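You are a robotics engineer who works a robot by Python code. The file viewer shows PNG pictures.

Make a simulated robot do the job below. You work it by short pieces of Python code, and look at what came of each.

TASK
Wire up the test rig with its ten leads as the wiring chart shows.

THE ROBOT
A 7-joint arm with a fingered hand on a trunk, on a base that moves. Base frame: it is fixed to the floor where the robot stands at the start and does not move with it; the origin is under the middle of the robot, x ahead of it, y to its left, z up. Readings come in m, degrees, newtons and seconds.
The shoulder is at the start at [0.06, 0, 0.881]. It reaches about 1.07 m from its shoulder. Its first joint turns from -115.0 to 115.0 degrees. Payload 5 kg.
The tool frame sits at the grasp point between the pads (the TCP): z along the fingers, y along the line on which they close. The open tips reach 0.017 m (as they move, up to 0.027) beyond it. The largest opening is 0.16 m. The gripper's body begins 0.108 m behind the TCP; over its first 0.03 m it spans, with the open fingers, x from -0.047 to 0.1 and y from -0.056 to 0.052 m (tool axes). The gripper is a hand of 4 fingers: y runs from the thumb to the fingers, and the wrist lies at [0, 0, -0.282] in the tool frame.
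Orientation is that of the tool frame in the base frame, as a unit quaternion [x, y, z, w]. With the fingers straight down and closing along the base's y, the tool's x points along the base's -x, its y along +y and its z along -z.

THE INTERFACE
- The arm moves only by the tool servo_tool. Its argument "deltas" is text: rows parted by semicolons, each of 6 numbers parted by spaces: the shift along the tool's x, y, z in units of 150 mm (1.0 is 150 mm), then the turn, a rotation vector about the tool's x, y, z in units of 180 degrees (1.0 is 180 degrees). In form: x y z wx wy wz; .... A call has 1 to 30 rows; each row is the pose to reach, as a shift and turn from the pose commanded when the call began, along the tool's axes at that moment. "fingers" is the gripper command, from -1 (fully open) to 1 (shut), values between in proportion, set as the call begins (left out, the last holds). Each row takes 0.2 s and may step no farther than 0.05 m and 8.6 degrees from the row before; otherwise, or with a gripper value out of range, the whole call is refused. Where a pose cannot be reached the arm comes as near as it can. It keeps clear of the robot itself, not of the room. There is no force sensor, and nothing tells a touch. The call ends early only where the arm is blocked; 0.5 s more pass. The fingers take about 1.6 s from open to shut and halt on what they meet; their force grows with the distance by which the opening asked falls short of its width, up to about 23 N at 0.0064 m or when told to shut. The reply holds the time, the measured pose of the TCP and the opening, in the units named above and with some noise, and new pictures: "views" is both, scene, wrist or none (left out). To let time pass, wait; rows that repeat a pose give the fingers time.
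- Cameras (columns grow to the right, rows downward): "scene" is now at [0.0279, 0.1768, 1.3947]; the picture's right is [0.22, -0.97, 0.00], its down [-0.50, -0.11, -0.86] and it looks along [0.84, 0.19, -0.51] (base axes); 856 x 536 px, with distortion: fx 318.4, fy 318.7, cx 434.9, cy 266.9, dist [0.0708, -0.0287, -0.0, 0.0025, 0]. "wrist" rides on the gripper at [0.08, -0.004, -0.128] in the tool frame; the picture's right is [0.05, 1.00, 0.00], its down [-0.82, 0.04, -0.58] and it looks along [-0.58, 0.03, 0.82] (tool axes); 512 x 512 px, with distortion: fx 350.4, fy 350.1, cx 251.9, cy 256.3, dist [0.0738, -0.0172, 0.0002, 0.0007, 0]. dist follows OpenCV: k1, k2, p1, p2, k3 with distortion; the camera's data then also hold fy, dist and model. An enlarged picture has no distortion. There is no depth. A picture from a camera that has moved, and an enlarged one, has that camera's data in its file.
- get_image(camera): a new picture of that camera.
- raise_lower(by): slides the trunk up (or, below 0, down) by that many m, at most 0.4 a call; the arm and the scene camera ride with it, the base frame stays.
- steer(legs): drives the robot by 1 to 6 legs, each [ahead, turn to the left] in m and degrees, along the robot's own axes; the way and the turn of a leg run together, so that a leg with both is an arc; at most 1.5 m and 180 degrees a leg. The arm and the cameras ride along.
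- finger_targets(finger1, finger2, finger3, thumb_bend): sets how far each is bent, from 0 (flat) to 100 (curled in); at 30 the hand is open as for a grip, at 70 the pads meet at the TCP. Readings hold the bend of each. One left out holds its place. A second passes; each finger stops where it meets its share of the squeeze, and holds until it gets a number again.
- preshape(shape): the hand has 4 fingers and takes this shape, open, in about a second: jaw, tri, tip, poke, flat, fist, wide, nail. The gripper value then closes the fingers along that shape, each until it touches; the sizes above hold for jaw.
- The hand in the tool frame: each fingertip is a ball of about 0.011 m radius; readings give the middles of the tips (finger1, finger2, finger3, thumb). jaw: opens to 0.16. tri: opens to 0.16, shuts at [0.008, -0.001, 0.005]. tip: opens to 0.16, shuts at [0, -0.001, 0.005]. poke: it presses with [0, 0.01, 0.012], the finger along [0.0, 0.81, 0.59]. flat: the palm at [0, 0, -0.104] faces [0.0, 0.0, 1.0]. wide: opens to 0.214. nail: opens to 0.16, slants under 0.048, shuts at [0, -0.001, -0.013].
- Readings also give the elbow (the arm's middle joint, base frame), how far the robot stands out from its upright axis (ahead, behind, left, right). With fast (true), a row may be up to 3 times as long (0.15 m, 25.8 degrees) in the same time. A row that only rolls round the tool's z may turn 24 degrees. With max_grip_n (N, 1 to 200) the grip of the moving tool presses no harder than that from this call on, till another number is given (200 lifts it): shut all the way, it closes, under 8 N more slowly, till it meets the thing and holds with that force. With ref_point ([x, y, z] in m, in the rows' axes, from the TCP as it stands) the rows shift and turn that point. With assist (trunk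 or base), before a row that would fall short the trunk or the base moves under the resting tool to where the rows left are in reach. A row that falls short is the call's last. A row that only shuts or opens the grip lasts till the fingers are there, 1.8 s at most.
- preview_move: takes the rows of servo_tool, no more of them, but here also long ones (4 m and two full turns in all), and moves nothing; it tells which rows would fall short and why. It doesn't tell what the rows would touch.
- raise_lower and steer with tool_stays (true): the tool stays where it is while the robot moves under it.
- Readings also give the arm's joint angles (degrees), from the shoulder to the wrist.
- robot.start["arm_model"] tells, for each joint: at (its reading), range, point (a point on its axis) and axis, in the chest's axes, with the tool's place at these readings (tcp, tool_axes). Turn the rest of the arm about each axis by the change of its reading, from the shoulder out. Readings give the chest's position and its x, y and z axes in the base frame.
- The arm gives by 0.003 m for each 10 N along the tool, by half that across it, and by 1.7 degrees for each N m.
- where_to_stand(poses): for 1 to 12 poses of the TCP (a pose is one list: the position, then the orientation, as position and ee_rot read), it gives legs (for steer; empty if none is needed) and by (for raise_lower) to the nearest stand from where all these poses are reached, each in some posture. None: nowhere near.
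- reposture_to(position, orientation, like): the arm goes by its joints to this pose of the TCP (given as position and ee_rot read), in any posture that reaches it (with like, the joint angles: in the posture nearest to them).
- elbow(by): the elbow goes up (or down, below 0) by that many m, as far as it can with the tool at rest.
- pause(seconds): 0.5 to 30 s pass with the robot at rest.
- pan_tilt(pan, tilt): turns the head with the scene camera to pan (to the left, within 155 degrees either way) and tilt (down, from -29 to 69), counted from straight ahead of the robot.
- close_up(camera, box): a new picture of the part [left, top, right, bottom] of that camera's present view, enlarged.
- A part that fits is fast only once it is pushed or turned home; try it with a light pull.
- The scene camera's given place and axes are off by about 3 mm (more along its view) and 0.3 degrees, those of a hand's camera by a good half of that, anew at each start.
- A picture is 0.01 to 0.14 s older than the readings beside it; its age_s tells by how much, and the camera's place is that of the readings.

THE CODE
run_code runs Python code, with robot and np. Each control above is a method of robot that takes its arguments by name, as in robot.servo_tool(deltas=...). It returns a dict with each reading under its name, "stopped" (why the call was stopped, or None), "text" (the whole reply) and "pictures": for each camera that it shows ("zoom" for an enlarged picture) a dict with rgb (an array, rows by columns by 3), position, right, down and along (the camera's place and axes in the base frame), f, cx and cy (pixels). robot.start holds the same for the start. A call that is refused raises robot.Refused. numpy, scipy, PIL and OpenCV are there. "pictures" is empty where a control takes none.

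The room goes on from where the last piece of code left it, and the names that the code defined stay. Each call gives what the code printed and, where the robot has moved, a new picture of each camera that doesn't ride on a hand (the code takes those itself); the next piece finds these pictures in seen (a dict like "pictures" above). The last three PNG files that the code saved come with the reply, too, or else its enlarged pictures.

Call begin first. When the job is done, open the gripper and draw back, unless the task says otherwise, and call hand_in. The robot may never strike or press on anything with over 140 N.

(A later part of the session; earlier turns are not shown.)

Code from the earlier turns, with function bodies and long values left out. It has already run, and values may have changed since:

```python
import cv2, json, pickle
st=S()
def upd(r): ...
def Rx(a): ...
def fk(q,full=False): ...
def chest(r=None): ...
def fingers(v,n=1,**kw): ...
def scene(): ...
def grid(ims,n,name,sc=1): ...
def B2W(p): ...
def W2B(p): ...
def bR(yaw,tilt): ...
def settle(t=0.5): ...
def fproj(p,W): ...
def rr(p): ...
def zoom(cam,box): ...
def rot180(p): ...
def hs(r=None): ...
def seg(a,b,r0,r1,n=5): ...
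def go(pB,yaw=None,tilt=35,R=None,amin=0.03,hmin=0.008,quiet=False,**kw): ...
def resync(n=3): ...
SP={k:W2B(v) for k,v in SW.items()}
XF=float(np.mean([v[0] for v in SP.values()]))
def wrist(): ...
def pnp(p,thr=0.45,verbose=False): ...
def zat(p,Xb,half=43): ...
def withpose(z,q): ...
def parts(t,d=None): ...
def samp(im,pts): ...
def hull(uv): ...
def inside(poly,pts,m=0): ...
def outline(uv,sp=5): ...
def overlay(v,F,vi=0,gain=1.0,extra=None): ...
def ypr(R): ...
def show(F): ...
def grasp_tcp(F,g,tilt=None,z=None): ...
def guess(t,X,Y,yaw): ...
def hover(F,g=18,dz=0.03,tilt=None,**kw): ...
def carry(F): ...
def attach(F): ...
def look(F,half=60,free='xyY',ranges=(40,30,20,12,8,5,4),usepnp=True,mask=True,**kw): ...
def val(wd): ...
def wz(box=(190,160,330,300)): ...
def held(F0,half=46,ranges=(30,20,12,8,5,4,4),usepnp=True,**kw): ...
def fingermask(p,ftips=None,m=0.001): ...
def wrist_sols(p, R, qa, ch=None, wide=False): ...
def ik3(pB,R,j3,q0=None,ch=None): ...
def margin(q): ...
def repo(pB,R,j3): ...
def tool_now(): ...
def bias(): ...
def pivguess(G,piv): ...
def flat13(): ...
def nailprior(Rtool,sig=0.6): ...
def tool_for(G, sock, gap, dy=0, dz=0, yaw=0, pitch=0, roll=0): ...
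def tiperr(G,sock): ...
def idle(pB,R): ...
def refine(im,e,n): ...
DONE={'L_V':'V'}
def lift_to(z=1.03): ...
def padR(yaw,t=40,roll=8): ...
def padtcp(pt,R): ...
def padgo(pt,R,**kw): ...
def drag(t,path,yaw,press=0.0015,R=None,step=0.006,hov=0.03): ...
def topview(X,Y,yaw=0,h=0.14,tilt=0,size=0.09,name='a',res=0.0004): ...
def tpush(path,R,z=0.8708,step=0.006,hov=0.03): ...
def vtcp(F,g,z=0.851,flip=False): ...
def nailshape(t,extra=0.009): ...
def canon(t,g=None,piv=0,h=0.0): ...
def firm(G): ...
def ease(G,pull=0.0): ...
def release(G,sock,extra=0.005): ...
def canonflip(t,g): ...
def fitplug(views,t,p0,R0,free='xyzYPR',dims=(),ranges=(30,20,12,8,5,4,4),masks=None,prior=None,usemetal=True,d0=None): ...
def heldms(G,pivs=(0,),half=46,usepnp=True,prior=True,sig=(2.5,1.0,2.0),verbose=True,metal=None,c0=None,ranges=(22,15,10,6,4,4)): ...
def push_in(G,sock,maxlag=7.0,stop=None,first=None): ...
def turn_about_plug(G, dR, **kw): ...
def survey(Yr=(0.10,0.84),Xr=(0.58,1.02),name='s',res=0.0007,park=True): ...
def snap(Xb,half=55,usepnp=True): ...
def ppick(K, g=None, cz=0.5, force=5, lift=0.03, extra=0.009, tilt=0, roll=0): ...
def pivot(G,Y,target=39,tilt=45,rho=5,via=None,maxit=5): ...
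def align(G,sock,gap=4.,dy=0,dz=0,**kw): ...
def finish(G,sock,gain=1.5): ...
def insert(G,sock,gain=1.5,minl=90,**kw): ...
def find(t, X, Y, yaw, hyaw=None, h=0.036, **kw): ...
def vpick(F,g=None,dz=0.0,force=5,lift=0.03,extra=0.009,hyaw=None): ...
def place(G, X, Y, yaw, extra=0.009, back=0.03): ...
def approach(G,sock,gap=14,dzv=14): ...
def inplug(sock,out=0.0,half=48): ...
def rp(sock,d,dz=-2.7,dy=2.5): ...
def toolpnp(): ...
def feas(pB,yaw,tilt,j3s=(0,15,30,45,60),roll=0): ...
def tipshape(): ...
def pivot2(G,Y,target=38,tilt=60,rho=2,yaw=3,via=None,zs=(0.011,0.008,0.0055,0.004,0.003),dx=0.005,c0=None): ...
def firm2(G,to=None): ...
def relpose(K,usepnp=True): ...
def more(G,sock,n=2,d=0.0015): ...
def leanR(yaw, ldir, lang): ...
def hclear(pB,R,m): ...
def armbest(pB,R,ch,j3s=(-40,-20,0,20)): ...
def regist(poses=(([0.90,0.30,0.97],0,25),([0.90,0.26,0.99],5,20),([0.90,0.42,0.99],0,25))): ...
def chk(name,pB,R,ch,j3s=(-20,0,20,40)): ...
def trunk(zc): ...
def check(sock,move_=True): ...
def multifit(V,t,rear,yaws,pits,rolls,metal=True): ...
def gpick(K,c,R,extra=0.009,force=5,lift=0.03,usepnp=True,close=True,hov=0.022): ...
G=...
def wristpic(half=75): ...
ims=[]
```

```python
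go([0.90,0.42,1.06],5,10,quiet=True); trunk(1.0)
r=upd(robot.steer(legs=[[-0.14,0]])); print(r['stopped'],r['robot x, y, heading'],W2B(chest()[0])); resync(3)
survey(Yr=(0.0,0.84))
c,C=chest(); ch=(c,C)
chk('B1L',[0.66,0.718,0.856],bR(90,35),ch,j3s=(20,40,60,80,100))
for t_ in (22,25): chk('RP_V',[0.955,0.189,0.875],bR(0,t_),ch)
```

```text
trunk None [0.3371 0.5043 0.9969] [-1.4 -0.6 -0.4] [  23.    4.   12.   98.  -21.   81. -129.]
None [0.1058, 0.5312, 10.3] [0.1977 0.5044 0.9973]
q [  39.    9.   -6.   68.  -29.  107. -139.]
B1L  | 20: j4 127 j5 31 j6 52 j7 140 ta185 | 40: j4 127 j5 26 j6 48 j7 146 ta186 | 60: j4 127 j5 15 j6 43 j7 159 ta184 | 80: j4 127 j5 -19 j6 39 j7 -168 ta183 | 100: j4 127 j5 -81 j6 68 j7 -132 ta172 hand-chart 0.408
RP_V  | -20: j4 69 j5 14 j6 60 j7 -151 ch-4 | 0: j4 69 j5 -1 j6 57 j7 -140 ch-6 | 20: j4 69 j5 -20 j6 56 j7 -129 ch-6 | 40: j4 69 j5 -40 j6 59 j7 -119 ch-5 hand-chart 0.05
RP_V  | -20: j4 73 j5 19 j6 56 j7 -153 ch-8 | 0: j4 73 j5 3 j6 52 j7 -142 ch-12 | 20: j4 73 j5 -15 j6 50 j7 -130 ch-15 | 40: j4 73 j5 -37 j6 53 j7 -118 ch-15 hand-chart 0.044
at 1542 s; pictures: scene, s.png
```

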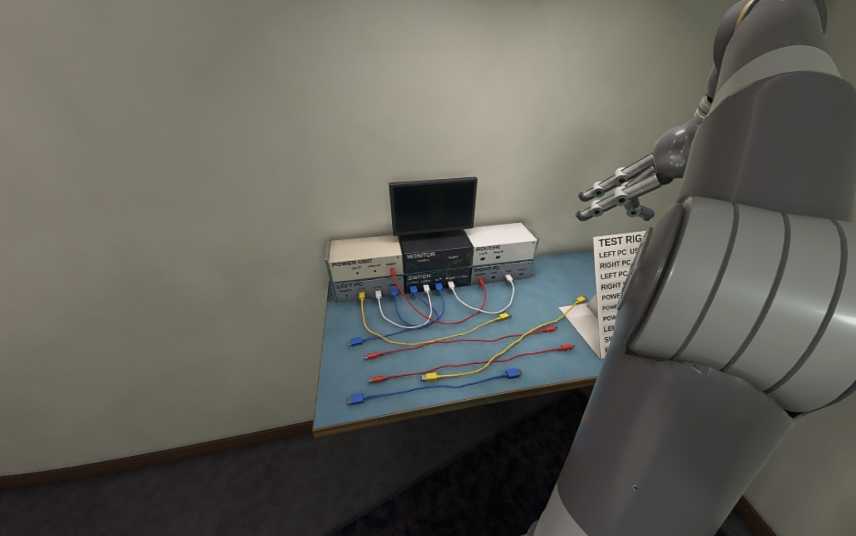

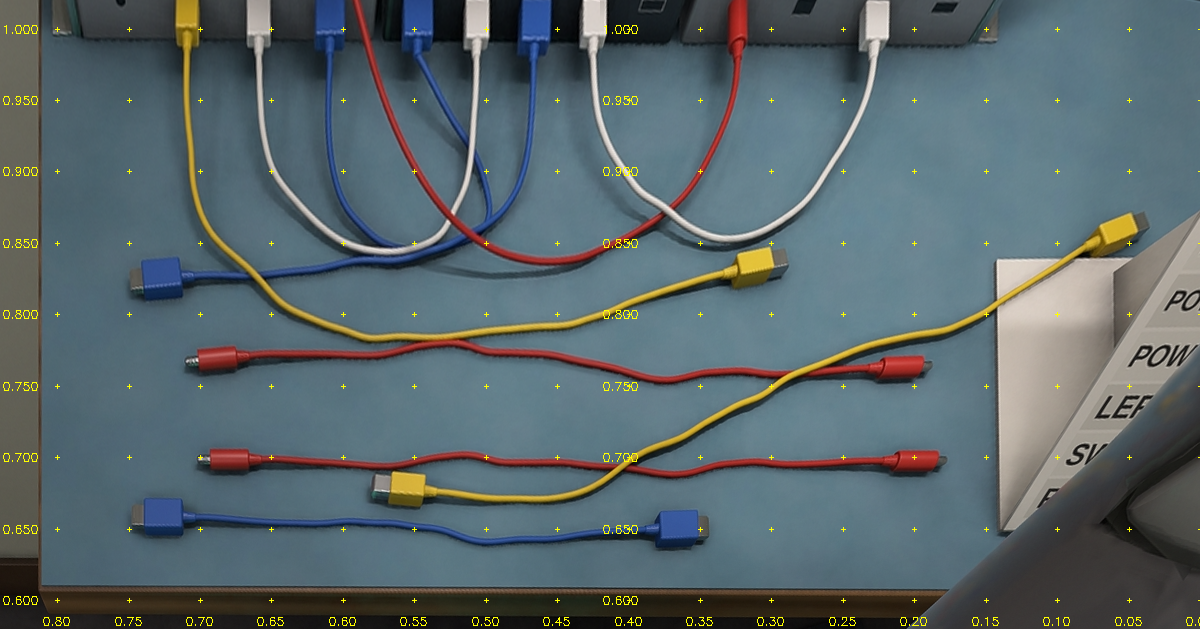

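```python
def armpts(q,ch=None):
    c,C=ch or chest(); _,_,P,Ax=fk(q,True); P=P@C.T+c; Ax=Ax@C.T
    a=Ax[5]; e1=np.cross(a,Ax[4]); e1/=np.linalg.norm(e1); e2=np.cross(a,e1)
    rim=[(*(P[5]+a*s_+0.040*(np.cos(u)*e1+np.sin(u)*e2)),0.010) for s_ in(-0.033,0.033) for u in np.linspace(0,2*np.pi,16,endpoint=False)]
    L=np.array(seg(P[1],P[3],.065,.075,5)+seg(P[3],P[4],.075,.055,3)+seg(P[4],P[5],.052,.046,14)+rim+seg(P[5],P[5]+(P[6]-P[5])*1.2,.045,.042,4))
    return W2B(L[:,:3]),L[:,3]
for t_ in (20,22,25,28): chk('RP_V',[0.955,0.189,0.875],bR(0,t_),ch,j3s=(-20,0,20))
go([0.72,0.45,1.08],10,10,quiet=True); nailshape('V'); flat13()
repo([0.68,0.66,1.02],bR(70,5),92)
F=find('V',0.659,0.726,90,hyaw=88,usepnp=False); print(np.round(st.r['joint angles']))
grid([overlay(F['view'],F,gain=1.2),rr(F['w'])],2,'a')
```

```text
RP_V  | -20: j4 66 j5 11 j6 64 j7 -150 ch20 | 0: j4 66 j5 -4 j6 60 j7 -139 ch21 | 20: j4 66 j5 -22 j6 60 j7 -129 ch21 hand-chart 0.054
RP_V  | -20: j4 69 j5 14 j6 60 j7 -151 ch14 | 0: j4 69 j5 -1 j6 57 j7 -140 ch15 | 20: j4 69 j5 -20 j6 56 j7 -129 ch15 hand-chart 0.05
RP_V  | -20: j4 73 j5 19 j6 56 j7 -153 ch4 | 0: j4 73 j5 3 j6 52 j7 -142 ch6 | 20: j4 73 j5 -15 j6 50 j7 -130 ch9 hand-chart 0.044
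RP_V  | -20: j4 76 j5 25 j6 51 j7 -156 ch-5 | 0: j4 76 j5 8 j6 47 j7 -144 ch-4 | 20: j4 76 j5 -11 j6 45 j7 -131 ch3 hand-chart 0.039
target [  63.   15.   92.  106.  -37.   85. -152.] 19.85418272244374 ('table', 0.31)
path clear 0.298 0.133
at [0.6788 0.6594 1.0196] q [  62.   17.   92.  107.  -38.   84. -150.] (array([-1.0561, -0.7735, -0.4   ]), array([ 0.0239, -0.2192, -0.1226]))
V front [0.6554 0.7354 0.8562] yaw,pitchup,roll [89.2 -0.   0. ] med 0.54 inl 247/273
[  31.   28.   72.  114.  -51.   71. -141.]
at 1554 s; pictures: scene, a.png
```

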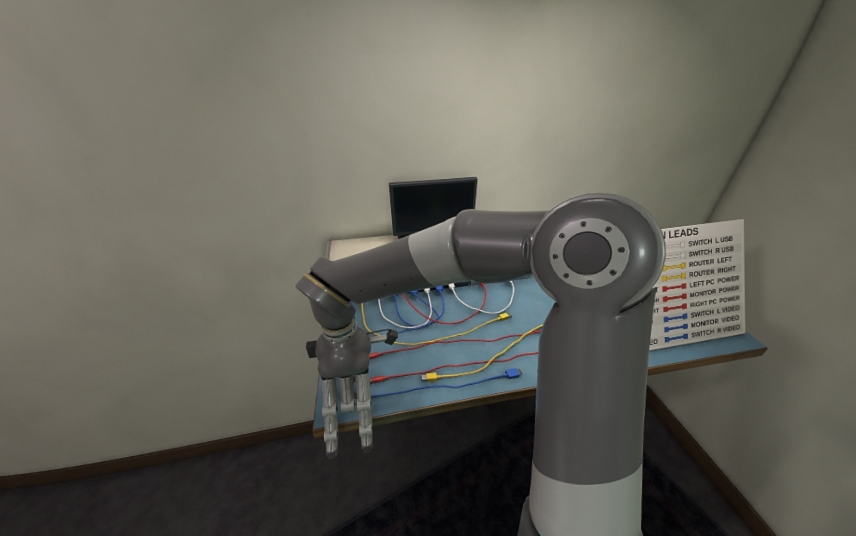

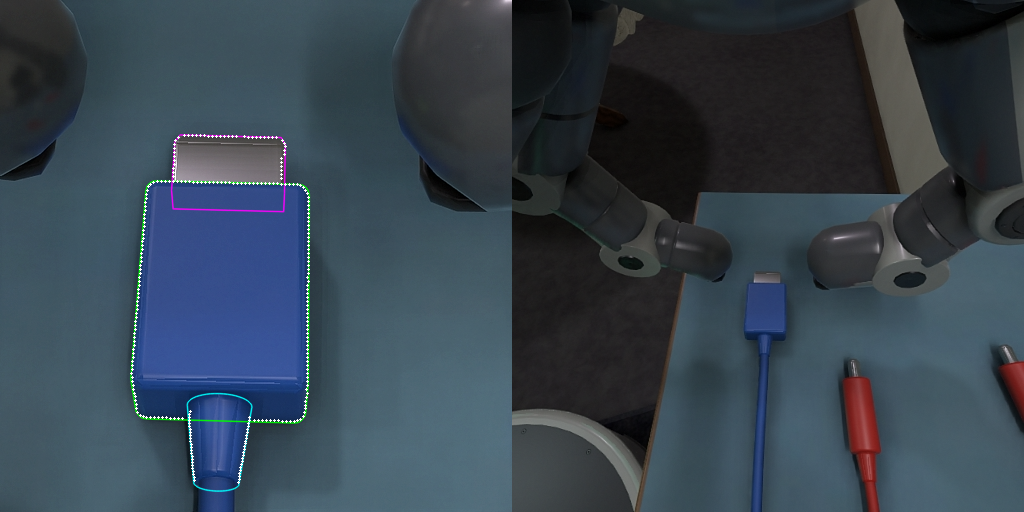

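```python
go([0.657,0.715,0.94],quiet=True)
R=bR(89,35)@Rx(1.0); repo([0.655,0.712,0.94],R,102)
H=gpick(F,(-21.5,2.0,0.7),R,usepnp=False,close=False); print(np.round(st.r['joint angles']))
grid([H['i0'],rr(H['w'])],2,'a')
```

```text
target [  67.   53.  102.  125.  -46.   57. -147.] 22.171845754238916 ('table', 0.209)
path clear 0.202 0.038
at [0.655  0.712  0.9409] q [  67.   54.  101.  125.  -47.   56. -146.] (array([-0.0355, -0.0192,  0.9   ]), array([-0.0779,  0.0584,  0.2248]))
  grasp err [ 0.1  1.2 -0.5] 0
  grasp err [-0.6 -0.1 -0.8] 0
ypr [89.4 -0.2 -0.2] inl 191/203 c [-24.5   2.9  -0.2] piv 35.0 side 0.8 roll -0.6 off [-1.   0.9 -0.7] pnp 0
[  62.   56.   90.  130.  -52.   45. -142.]
at 1565 s; pictures: scene, a.png
```

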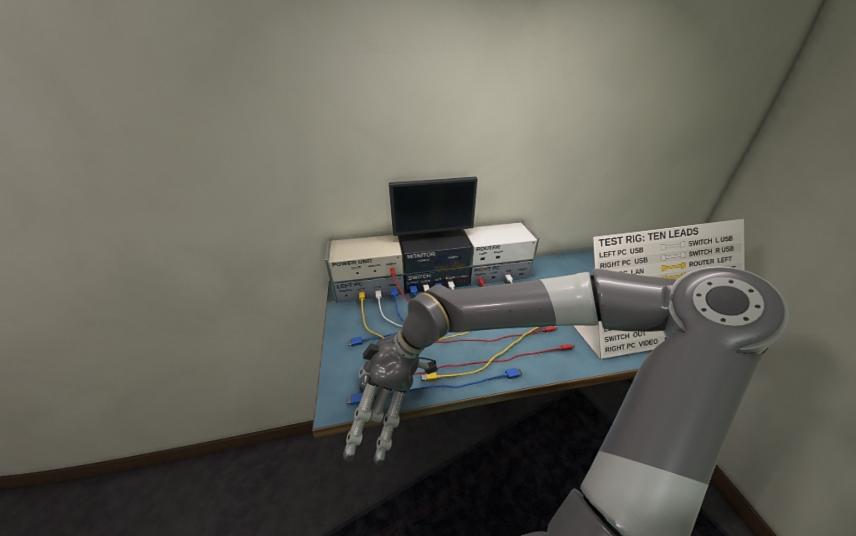

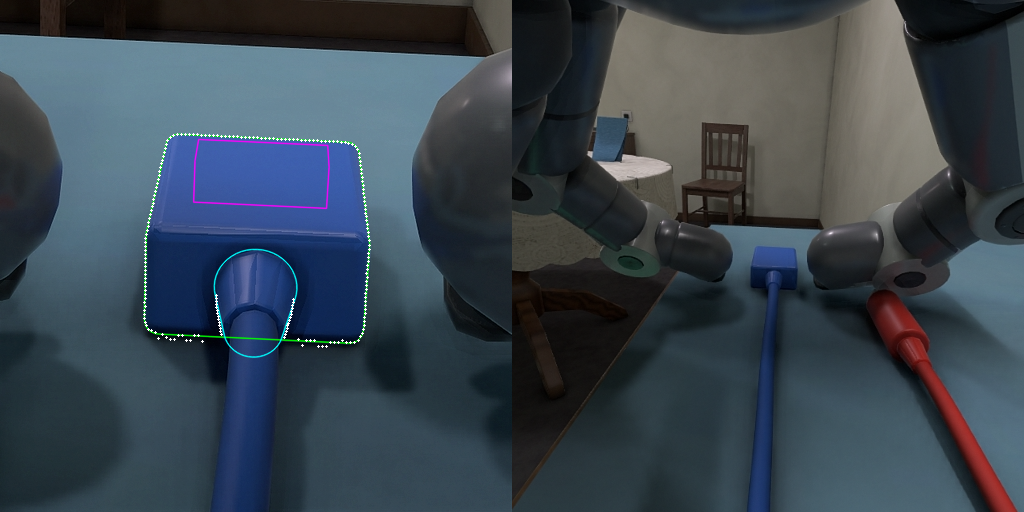

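```python
def nudge(H,c):
    d=H['R']@(np.array(c)-H['c'])/1000; go(W2B(st.cp+d),step=0.002,hmin=-0.03,quiet=True)
    K=dict(H); K['tp']=H['tp']-st.cR.T@d; return heldms(K,half=54,prior=False,sig=(1.5,1.5,1.5),usepnp=False)
def grab(H,lift=0.02,usepnp=False):
    t=H['t']; fingers(1,3,max_grip_n=5); hs()
    G=heldms(canon(t,-H['c'][0],H['piv'],H['c'][2]),half=48,usepnp=usepnp,sig=(1.2,1.2,1.2),ranges=(18,12,8,5,4,4)); ims=[overlay(G['view'],G,gain=1.2)]
    fingers(1,3,max_grip_n=200); hs(); go(W2B(st.cp)+[0,0,lift],step=0.005,hmin=-0.03,quiet=True); flat13()
    G=heldms(G,(0,-3),half=48,usepnp=usepnp,sig=(1.2,1.2,1.2),ranges=(18,12,8,5,4,4)); ims.append(overlay(G['view'],G,gain=1.2)); return G,ims
H=nudge(H,(-22,2.3,0.5))
G,ims=grab(H); st.G=G; grid(ims+[rr(G['w'])],3,'a')
```

```text
ypr [89.2 -0.2 -0.2] inl 195/208 c [-22.6   2.4   0.7] piv 35.0 side 0.8 roll -0.6 off [-1.  -0.8 -0.2] pnp 0
w 0.012 bend [14.0, 73.0, 15.0, 57.0] [[0.0309, 0.1104, -0.0037], [-0.0002, 0.0151, -0.0123], [-0.0297, 0.1094, -0.0034], [0.0, -0.0201, -0.0137]]
ypr [88.8  1.1 -0.2] inl 113/126 c [-22.3   3.    1.4] piv 33.7 side 0.4 roll -0.6 off [-1.1 -1.   0.2] pnp 0
w 0.0114 bend [23.0, 73.0, 25.0, 57.0] [[0.0296, 0.0995, 0.003], [-0.0002, 0.0151, -0.0123], [-0.0298, 0.0981, 0.0027], [0.0, -0.0201, -0.0137]]
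ypr [90.1  0.3  1.2] inl 138/139 c [-22.7   2.8   1.4] piv 34.6 side 1.7 roll -2.0 off [-1.1  0.8 -0.3] pnp 0
at 1573 s; pictures: scene, a.png
```

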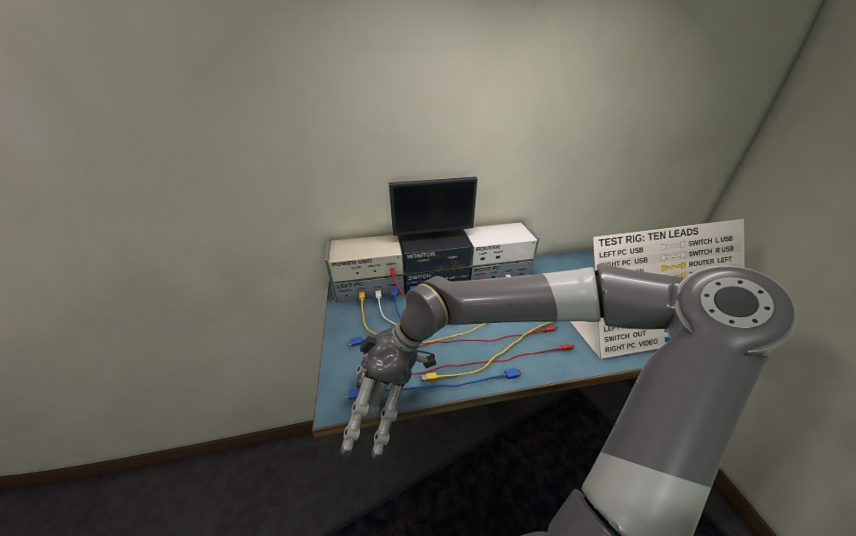

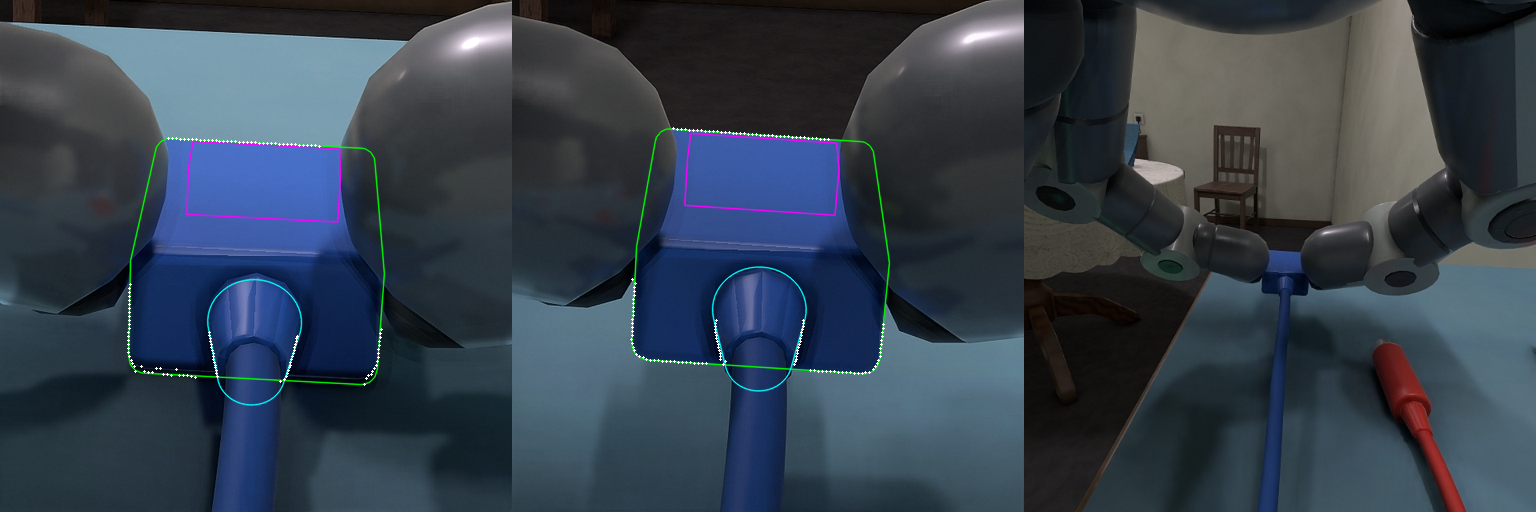

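```python
go([0.66,0.685,0.94],85,30,step=0.012,hmin=0.0,quiet=True); go([0.67,0.655,0.985],75,25,step=0.012)
go([0.78,0.62,0.985],50,25,step=0.012); upd(robot.elbow(by=0.15)); print(np.round(st.r['joint angles']))
go([0.86,0.53,0.985],25,28,step=0.012); go([0.91,0.41,0.965],3,33,step=0.012)
G=heldms(G,(0,-3),sig=(1,1,1)); st.G=G; grid([overlay(G['view'],G,gain=1.2),rr(G['w'])],2,'a')
```

```text
at [0.6704 0.6553 0.9852] q [  76.   44.  108.  121.  -47.   67. -140.] arm ('table', 0.264) err [0.4 0.3 0.2]
at [0.7812 0.6204 0.9849] q [  68.   36.   93.  111.  -47.   59. -121.] arm ('table', 0.263) err [ 1.2  0.4 -0.1]
[  34.    7.   40.  110.    3.   55. -160.]
at [0.8592 0.5297 0.9844] q [  32.   12.   32.  105.   -3.   46. -134.] arm ('rig', 0.222) err [-0.8 -0.3 -0.6]
at [0.9108 0.4097 0.9663] q [  30.   17.   22.  103.   -6.   33. -114.] arm ('rig', 0.184) err [ 0.8 -0.3  1.3]
ypr [4.5 0.6 2.2] inl 150/153 c [-22.5   2.7   1.6] piv 32.7 side 1.5 roll -2.4 off [ 0.4 -0.1  0.4] pnp 4
at 1586 s; pictures: scene, a.png
```

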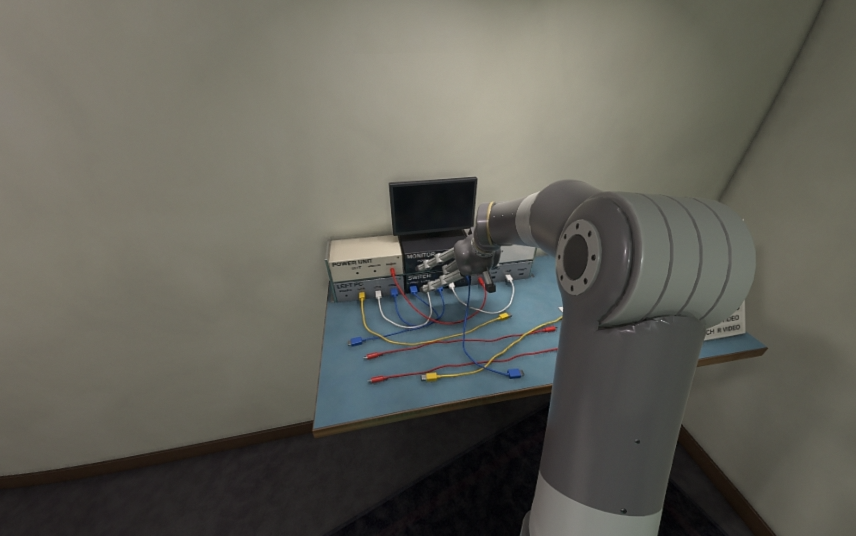

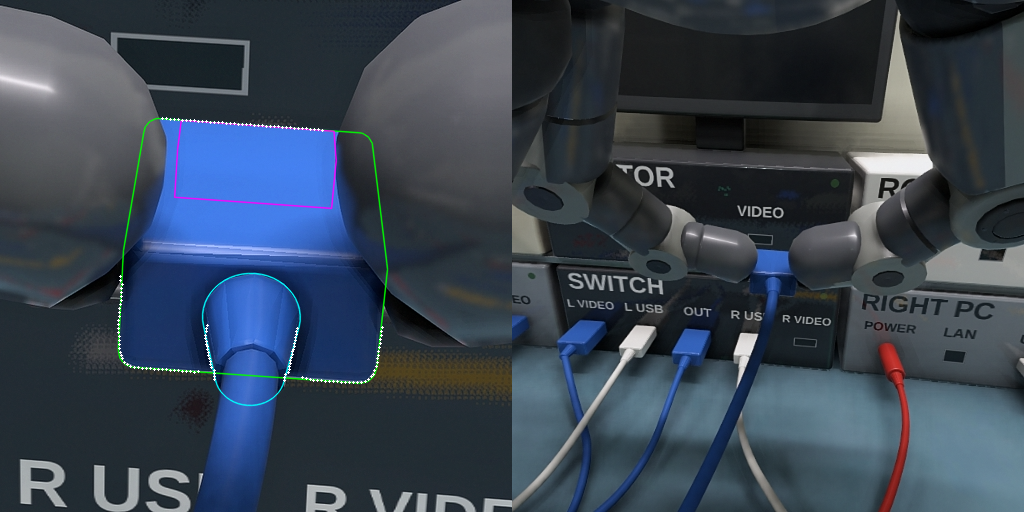

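```python
sock='S_RV'; G=insert(G,sock,gain=1.3,minl=80,roll=1.0); st.G=G
```

```text
finger3 to face -7.3 mm, finger1 over bench 7.3 mm
ypr [-0.1 -0.1 -0.3] inl 145/152 c [-23.3   2.7   1.9] piv 32.7 side 1.4 roll -2.1 off [ 1.  -0.2 -0.6] pnp 4
tip [-12.1652  -0.2339  -0.962 ] q [ 21.  28.  13. 100. -14.  23. -99.]
ypr [ 0.5 -0.4  1.2] inl 135/151 c [-22.4   2.6   1.5] piv 33.1 side 1.9 roll -2.2 off [ 0.6 -0.  -0.5] pnp 3
  tip [-4.98  0.46  0.1 ]
ypr [ 0.5 -0.4  1.2] inl 137/151 c [-22.4   2.7   1.5] piv 33.1 side 1.9 roll -2.2 off [ 0.5  0.4 -0.4] pnp 3
  tip [-5.04  0.47  0.2 ]
ypr [ 0.3 -0.2  1.2] inl 133/151 c [-22.6   2.7   1.6] piv 33.0 side 1.8 roll -2.2 off [-0.2 -0.2 -0.3] pnp 4
  tip [-5.58 -0.65  0.13]
  cmd 0.5 tip [ 0.2 -0.7  0.2] ypr [ 0.4 -0.8  1.1] c [-21.9   2.7   1.2] piv 33.6 inl 143/151 off [ 0.3 -0.3 -0.3]
  cmd 2.5 tip [ 1.4 -0.2  0.2] ypr [ 0.4 -0.9  0.9] c [-21.8   2.7   1.2] piv 33.6 inl 148/150 off [-0.5  0.2 -0.2]
  cmd 4.5 tip [2.1 0.  0.1] ypr [ 0.3 -0.6  1.1] c [-21.5   2.7   1.4] piv 33.4 inl 153/155 off [-1.4  0.5 -0.2]
  cmd 6.5 tip [2.3 0.3 0.1] ypr [-0.8  0.5 -0.2] c [-19.    2.9   1.9] piv 32.3 inl 158/163 off [-0.7  1.6 -0.4]
slip
w 0.1344 bend [0.0, 73.0, 0.0, 57.0] [[0.0299, 0.1256, -0.016], [-0.0002, 0.0151, -0.0123], [-0.03, 0.1262, -0.017], [0.0002, -0.02, -0.0131]]
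at 1599 s; pictures: scene, a.png
```

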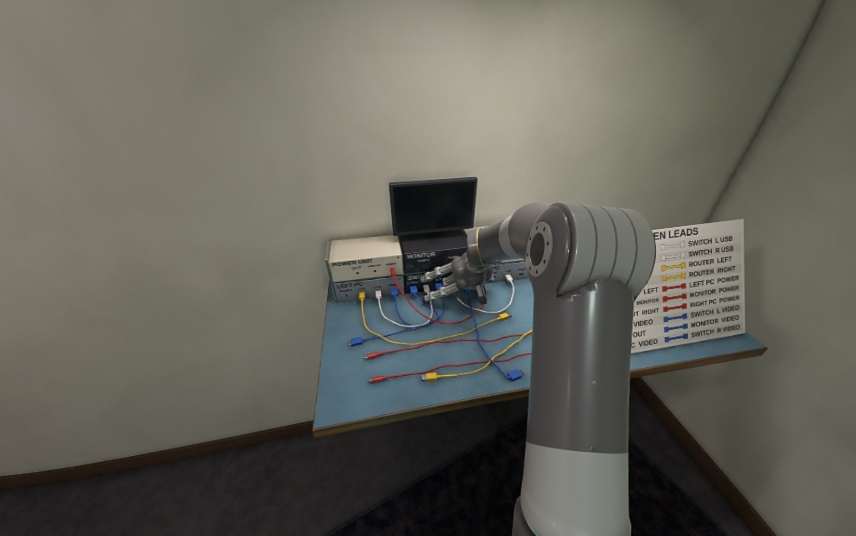

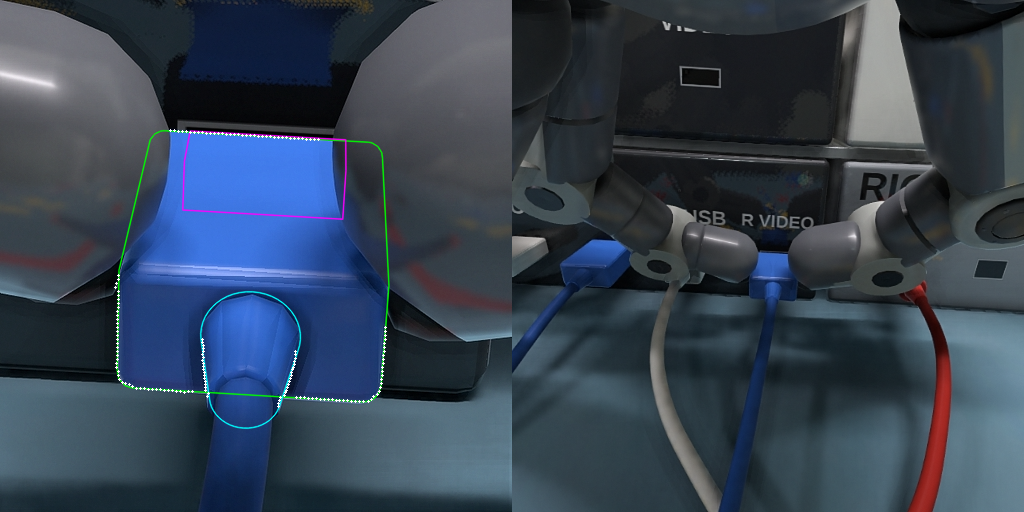

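```python
p=W2B(st.cp); go(p+[-0.012,0,0],step=0.003,hmin=-0.03,quiet=True)
G=heldms(G,(0,-3,3),sig=(1.5,1,1)); i0=overlay(G['view'],G,gain=1.3); print(tiperr(G,sock))
go(p+[-0.016,0,0.03],step=0.005,hmin=-0.03,quiet=True); settle(); w=wrist(); q,n,x=pnp(w)
z=rot180(withpose(zat(q,SP[sock],43),q)); im=np.clip(z['rgb']*1.6,0,255).astype(np.uint8)
cs=np.array([SP[sock]+[0,a*0.007,b*0.0023] for a,b in((-1,-1),(1,-1),(1,1),(-1,1))]); uv=fproj(z,np.array([B2W(c_) for c_ in cs])); cv2.polylines(im,[np.round(uv*16).astype(np.int32)],True,(255,0,255),1,cv2.LINE_AA,4)
print(n); grid([i0,im,rr(w)],3,'a')
```

```text
ypr [-1.6  1.  -0.4] inl 157/163 c [-20.2   2.9   2.6] piv 31.8 side -0.3 roll -0.7 off [ 0.9 -0.1 -1. ] pnp 3
[-6.9485 -1.8083 -0.8762]
3
at 1603 s; pictures: scene, a.png
```

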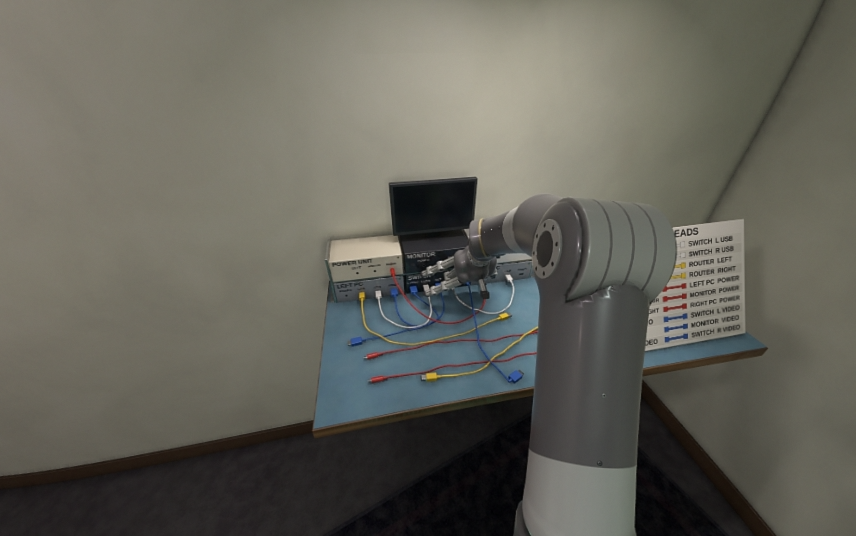

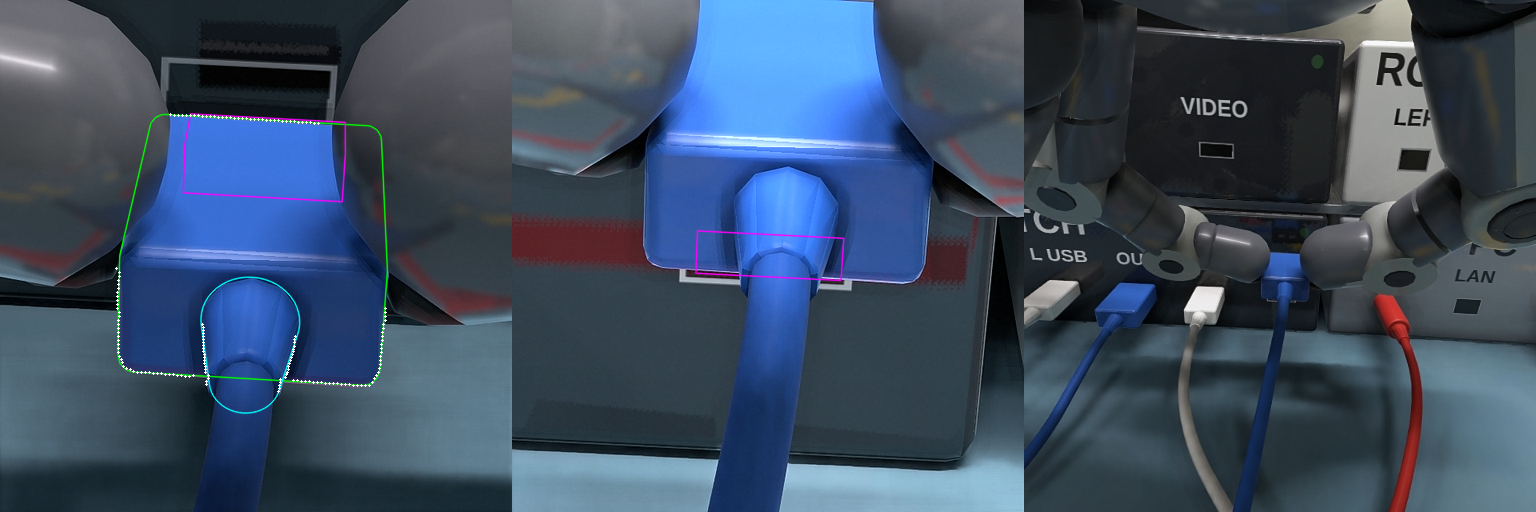

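```python
go([0.91,0.41,0.955],3,33,step=0.012,hmin=-0.01,quiet=True); go([0.86,0.53,0.98],25,28,step=0.012,quiet=True); go([0.78,0.62,0.98],50,25,step=0.012)
upd(robot.elbow(by=-0.2)); print(np.round(st.r['joint angles']))
go([0.68,0.665,0.97],75,25,step=0.012); G=heldms(G,(0,-3),usepnp=False,sig=(1,1,1)); st.G=G
grid([overlay(G['view'],G,gain=1.2),rr(G['w'])],2,'a')
```

```text
at [0.7811 0.6208 0.9794] q [  37.    8.   43.  111.    3.   54. -159.] arm ('table', 0.258) err [ 1.1  0.8 -0.6]
[  60.   65.  108.  111.  -88.   85. -108.]
at [0.6805 0.6643 0.9696] q [  61.   69.  114.  120.  -82.   87. -124.] arm ('chart', 0.246) err [ 0.5 -0.7 -0.4]
ypr [75.1 -5.9  1.5] inl 161/162 c [-19.8   2.7   2.6] piv 30.9 side 0.3 roll -1.1 off [-0.9  0.9 -0.4] pnp 0
at 1617 s; pictures: scene, a.png
```

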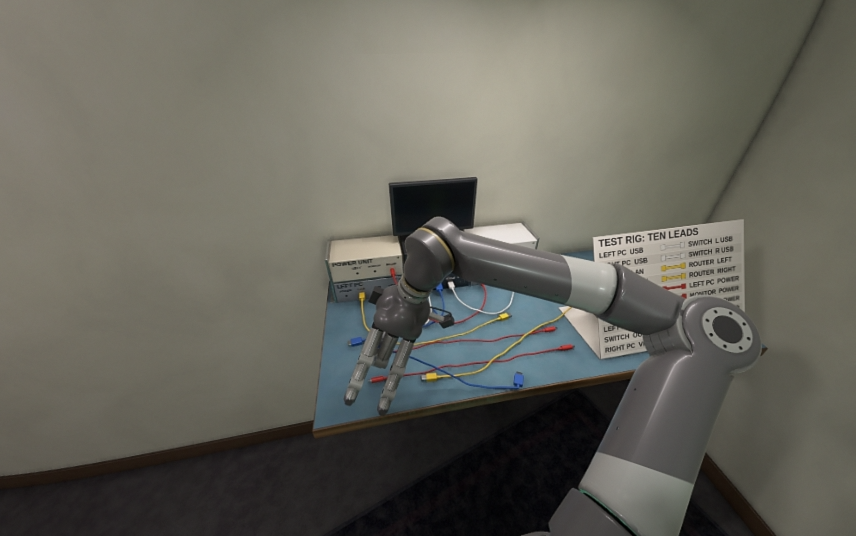

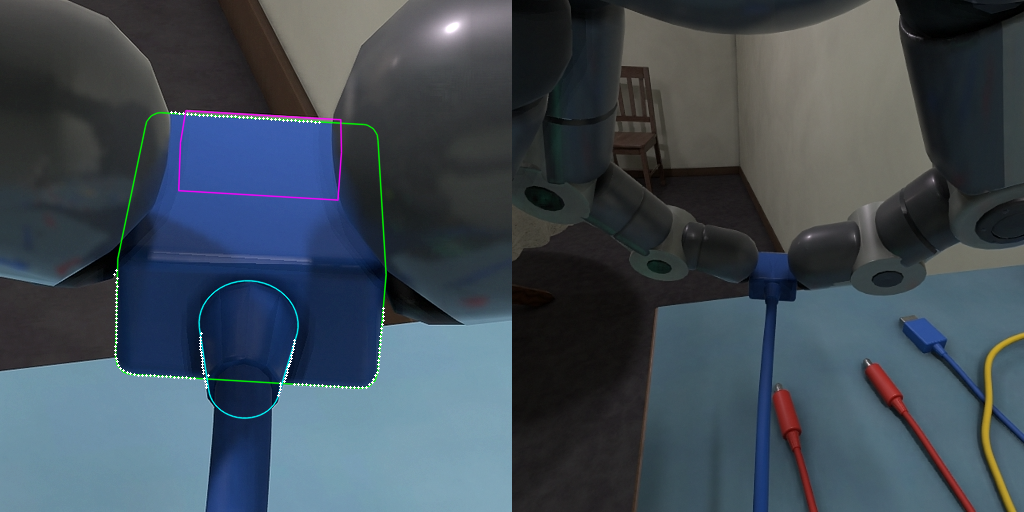

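```python
upd(robot.elbow(by=0.07)); print(np.round(st.r['joint angles']))
Fp=place(G,0.658,0.722,88,back=0.006); print(np.round(st.r['joint angles']))
R=bR(88,35)@Rx(0.5); p=W2B(st.cp); go(p,R=R,hmin=-0.03,quiet=True)
H=attach(Fp); H['piv']=35; H=heldms(H,half=56,prior=False,sig=(2.5,2.5,1.5),usepnp=False,ranges=(30,22,15,10,6,4,4)); print(W2B(H['p']))
grid([overlay(H['view'],H,gain=1.2),rr(H['w'])],2,'a')
```

```text
[  66.   57.  109.  121.  -66.   75. -128.]
[  60.   66.   97.  129.  -71.   60. -130.]
ypr [87.9 -0.1 -0.3] inl 197/209 c [-20.2   2.9   9.3] piv 35.0 side 0.1 roll -0.3 off [-0.5  0.6  0. ] pnp 0
[0.6583 0.7364 0.8561]
at 1625 s; pictures: scene, a.png
```

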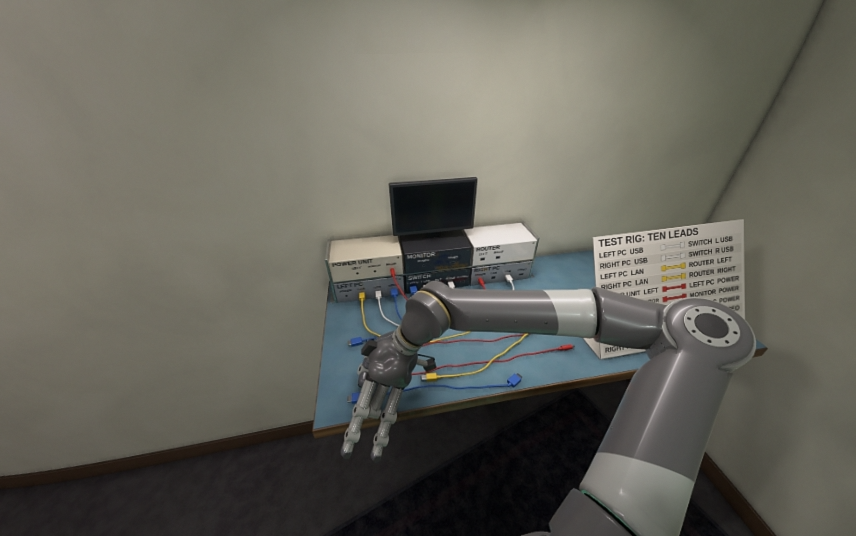

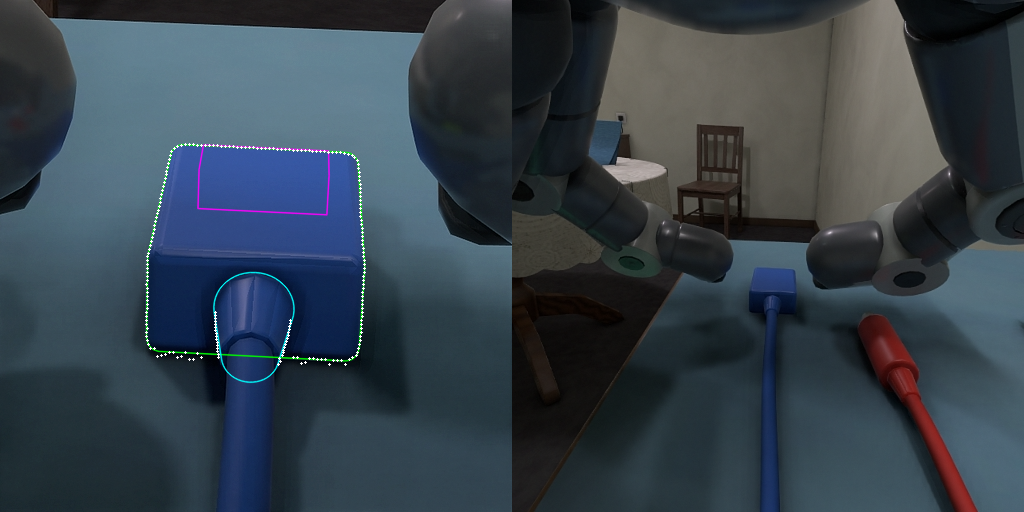

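```python
go(W2B(st.cp),R=bR(88,35)@Rx(1.5),hmin=-0.03,quiet=True)
H=nudge(H,(-22.3,2.4,2.0)); H=nudge(H,(-22.3,2.4,-1.5))
if abs(H['c'][2]+1.5)>0.6 or abs(H['c'][0]+22.3)>1: H=nudge(H,(-22.3,2.4,-1.5))
i0=overlay(H['view'],H,gain=1.2)
G,ims=grab(H); st.G=G; grid([i0]+ims,3,'a')
```

```text
ypr [87.9 -0.2 -0.2] inl 196/208 c [-22.4   3.1   1.3] piv 35.0 side 0.5 roll -0.9 off [-0.6  0.3 -0.4] pnp 0
ypr [88.  -0.1 -0.3] inl 199/209 c [-21.3   2.8  -1.6] piv 34.9 side 0.5 roll -1.0 off [-1.1  2.4 -1.6] pnp 0
w 0.0142 bend [11.0, 72.0, 13.0, 56.0] [[0.0299, 0.1142, -0.0043], [-0.0004, 0.0156, -0.0116], [-0.0302, 0.1105, -0.0034], [-0.0001, -0.0214, -0.0141]]
ypr [89.8 -0.6  3.2] inl 122/130 c [-20.6   2.1  -2.5] piv 35.3 side 2.4 roll -4.3 off [-1.   2.1 -1.5] pnp 0
w 0.0123 bend [15.0, 72.0, 26.0, 57.0] [[0.0303, 0.1082, -0.0021], [-0.0002, 0.0147, -0.0114], [-0.0299, 0.0951, 0.0034], [-0.0003, -0.0202, -0.0139]]
ypr [93.2  1.4  7.8] inl 129/129 c [-21.7   2.2  -0.9] piv 33.3 side 5.8 roll -9.0 off [-1.5  0.6 -0.1] pnp 0
at 1636 s; pictures: scene, a.png
```

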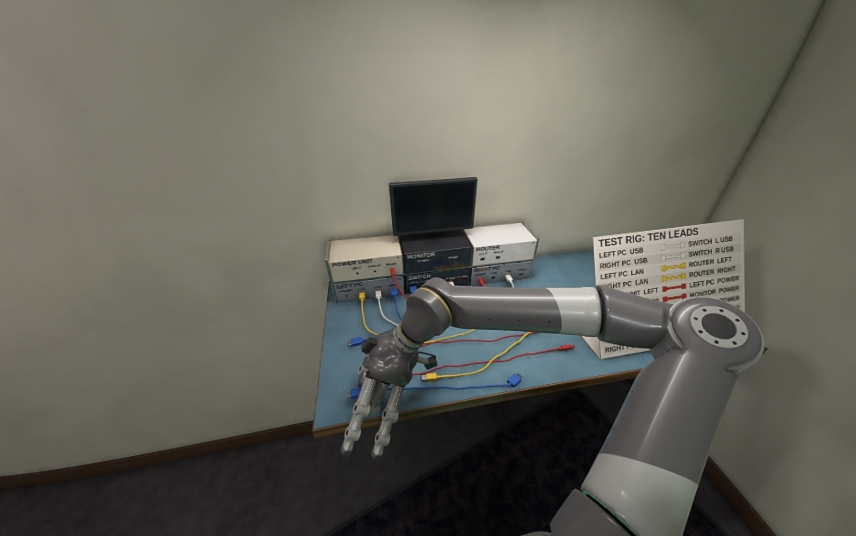

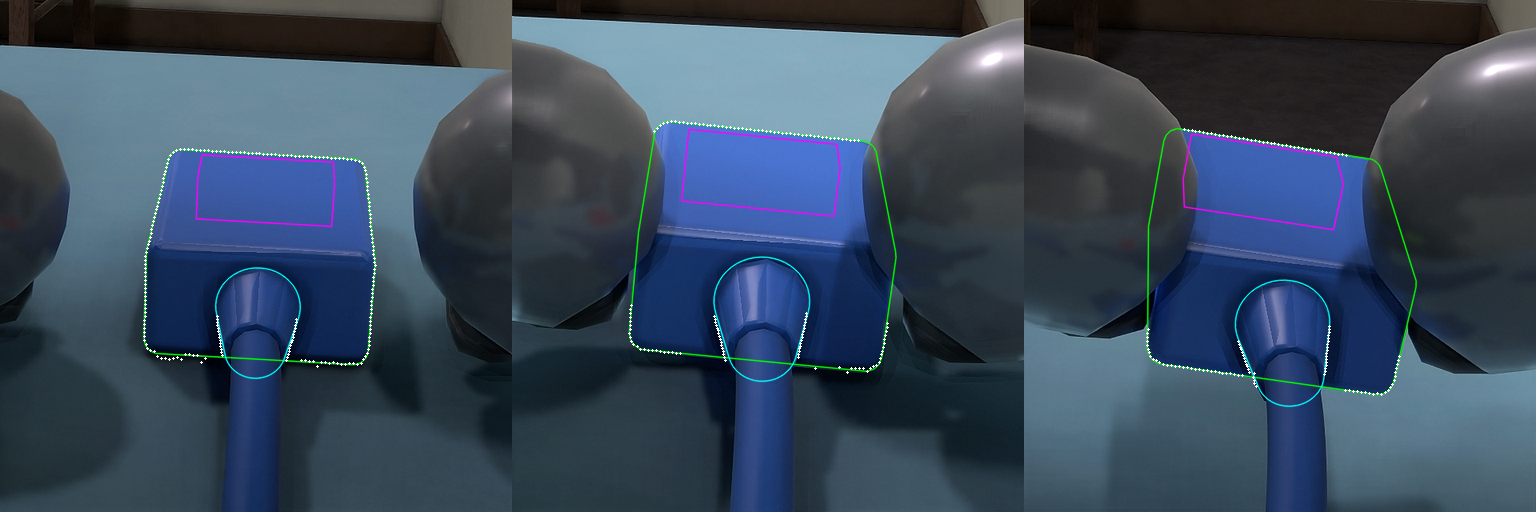

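```python
p=W2B(st.cp); go(p-[0,0,0.0165],step=0.004,hmin=-0.03,quiet=True); fingers(val(0.029),2,max_grip_n=200)
go(p-[0,0,0.012],R=bR(88,35)@Rx(0.5),step=0.004,hmin=-0.03,quiet=True)
H=attach(H); H['piv']=35; H=heldms(H,half=56,prior=False,sig=(2.5,2.5,1.5),usepnp=False,ranges=(30,22,15,10,6,4,4)); print(W2B(H['p']))
def settle_to(H,c,n=4,tol=(0.8,0.8,0.35),gain=0.8):
    for i in range(n):
        e=np.array(c)-H['c']
        if (np.abs(e)<tol).all(): break
        H=nudge(H,H['c']+e*(gain if np.abs(e).max()<3 else 0.8))
    return H
H=settle_to(H,(-22.5,2.4,0.0),n=5)
grid([overlay(H['view'],H,gain=1.2),rr(H['w'])],2,'a')
```

```text
ypr [93.3  0.1 -0.1] inl 193/199 c [-22.8   2.4   7.1] piv 34.8 side 5.6 roll -0.5 off [ 0.4 -0.2  0.1] pnp 0
[0.6577 0.7364 0.8564]
ypr [93.3  0.1 -0.2] inl 192/206 c [-21.9   2.2   1.2] piv 34.8 side 5.5 roll -0.4 off [-0.9  0.6 -0.7] pnp 0
ypr [93.3  0.1 -0.1] inl 194/205 c [-22.9   2.4   0.2] piv 34.8 side 5.5 roll -0.5 off [-0.4  0.  -0.3] pnp 0
at 1642 s; pictures: scene, a.png
```

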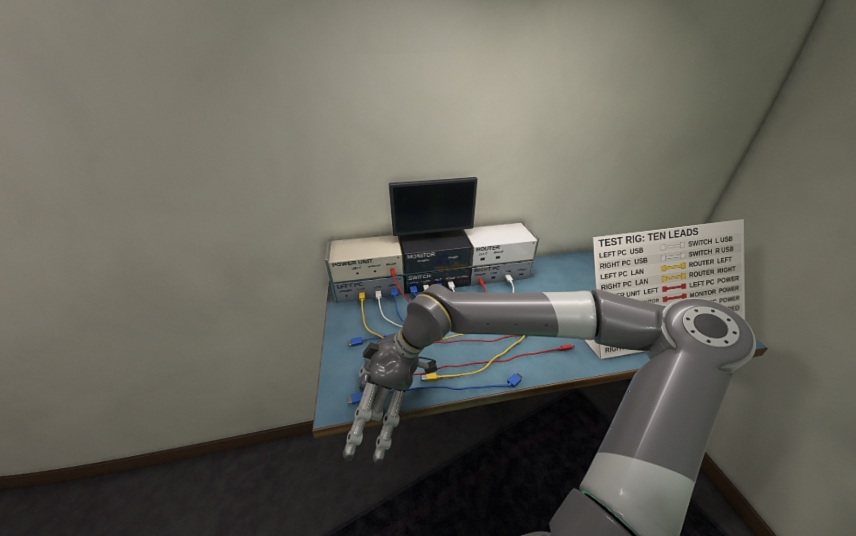

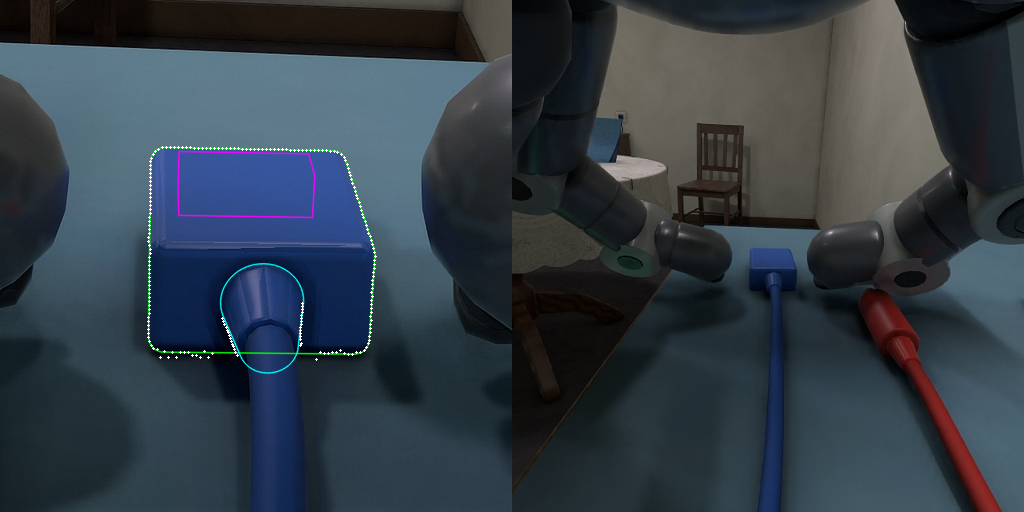

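```python
R=bR(92,35)@Rx(0.5); H0=dict(H); cp0=st.cp.copy(); tR0=st.cR.copy()
go(W2B(st.cp),R=R,astep=1.5,hmin=-0.03,quiet=True); dR=R.T@tR0; H['tp']=dR@H['tp']; H['tR']=dR@H['tR']
H=heldms(H,half=54,prior=False,sig=(1.5,1.5,1.5),usepnp=False); H=settle_to(H,(-22.5,2.4,-0.4),n=4,tol=(0.9,0.9,0.3))
i0=overlay(H['view'],H,gain=1.2)
G,ims=grab(H); st.G=G; grid([i0]+ims,3,'a')
```

```text
ypr [93.2 -0.2 -0.4] inl 196/207 c [-22.7   2.9  -0.1] piv 35.2 side 1.5 roll -0.1 off [-1.9  0.3 -1. ] pnp 0
ypr [93.2 -0.1 -0.2] inl 197/205 c [-23.    1.9  -0.1] piv 35.2 side 1.4 roll -0.2 off [-0.6 -0.1  0.7] pnp 0
w 0.0131 bend [18.0, 73.0, 18.0, 56.0] [[0.0294, 0.1058, -0.0017], [-0.0001, 0.015, -0.0114], [-0.0304, 0.1059, -0.0011], [0.0001, -0.021, -0.014]]
ypr [92.7 -0.2 -0.5] inl 111/136 c [-22.6   2.8   0. ] piv 35.3 side 0.9 roll 0.1 off [-0.7 -0.3  1.1] pnp 0
w 0.0111 bend [24.0, 73.0, 24.0, 57.0] [[0.0295, 0.0985, 0.0029], [-0.0001, 0.015, -0.0114], [-0.03, 0.0981, 0.0021], [0.0001, -0.0198, -0.0141]]
ypr [93.6  1.   0.7] inl 134/134 c [-23.4   2.7   1. ] piv 34.1 side 1.7 roll -1.2 off [-1.2 -0.7 -0.5] pnp 0
at 1653 s; pictures: scene, a.png
```

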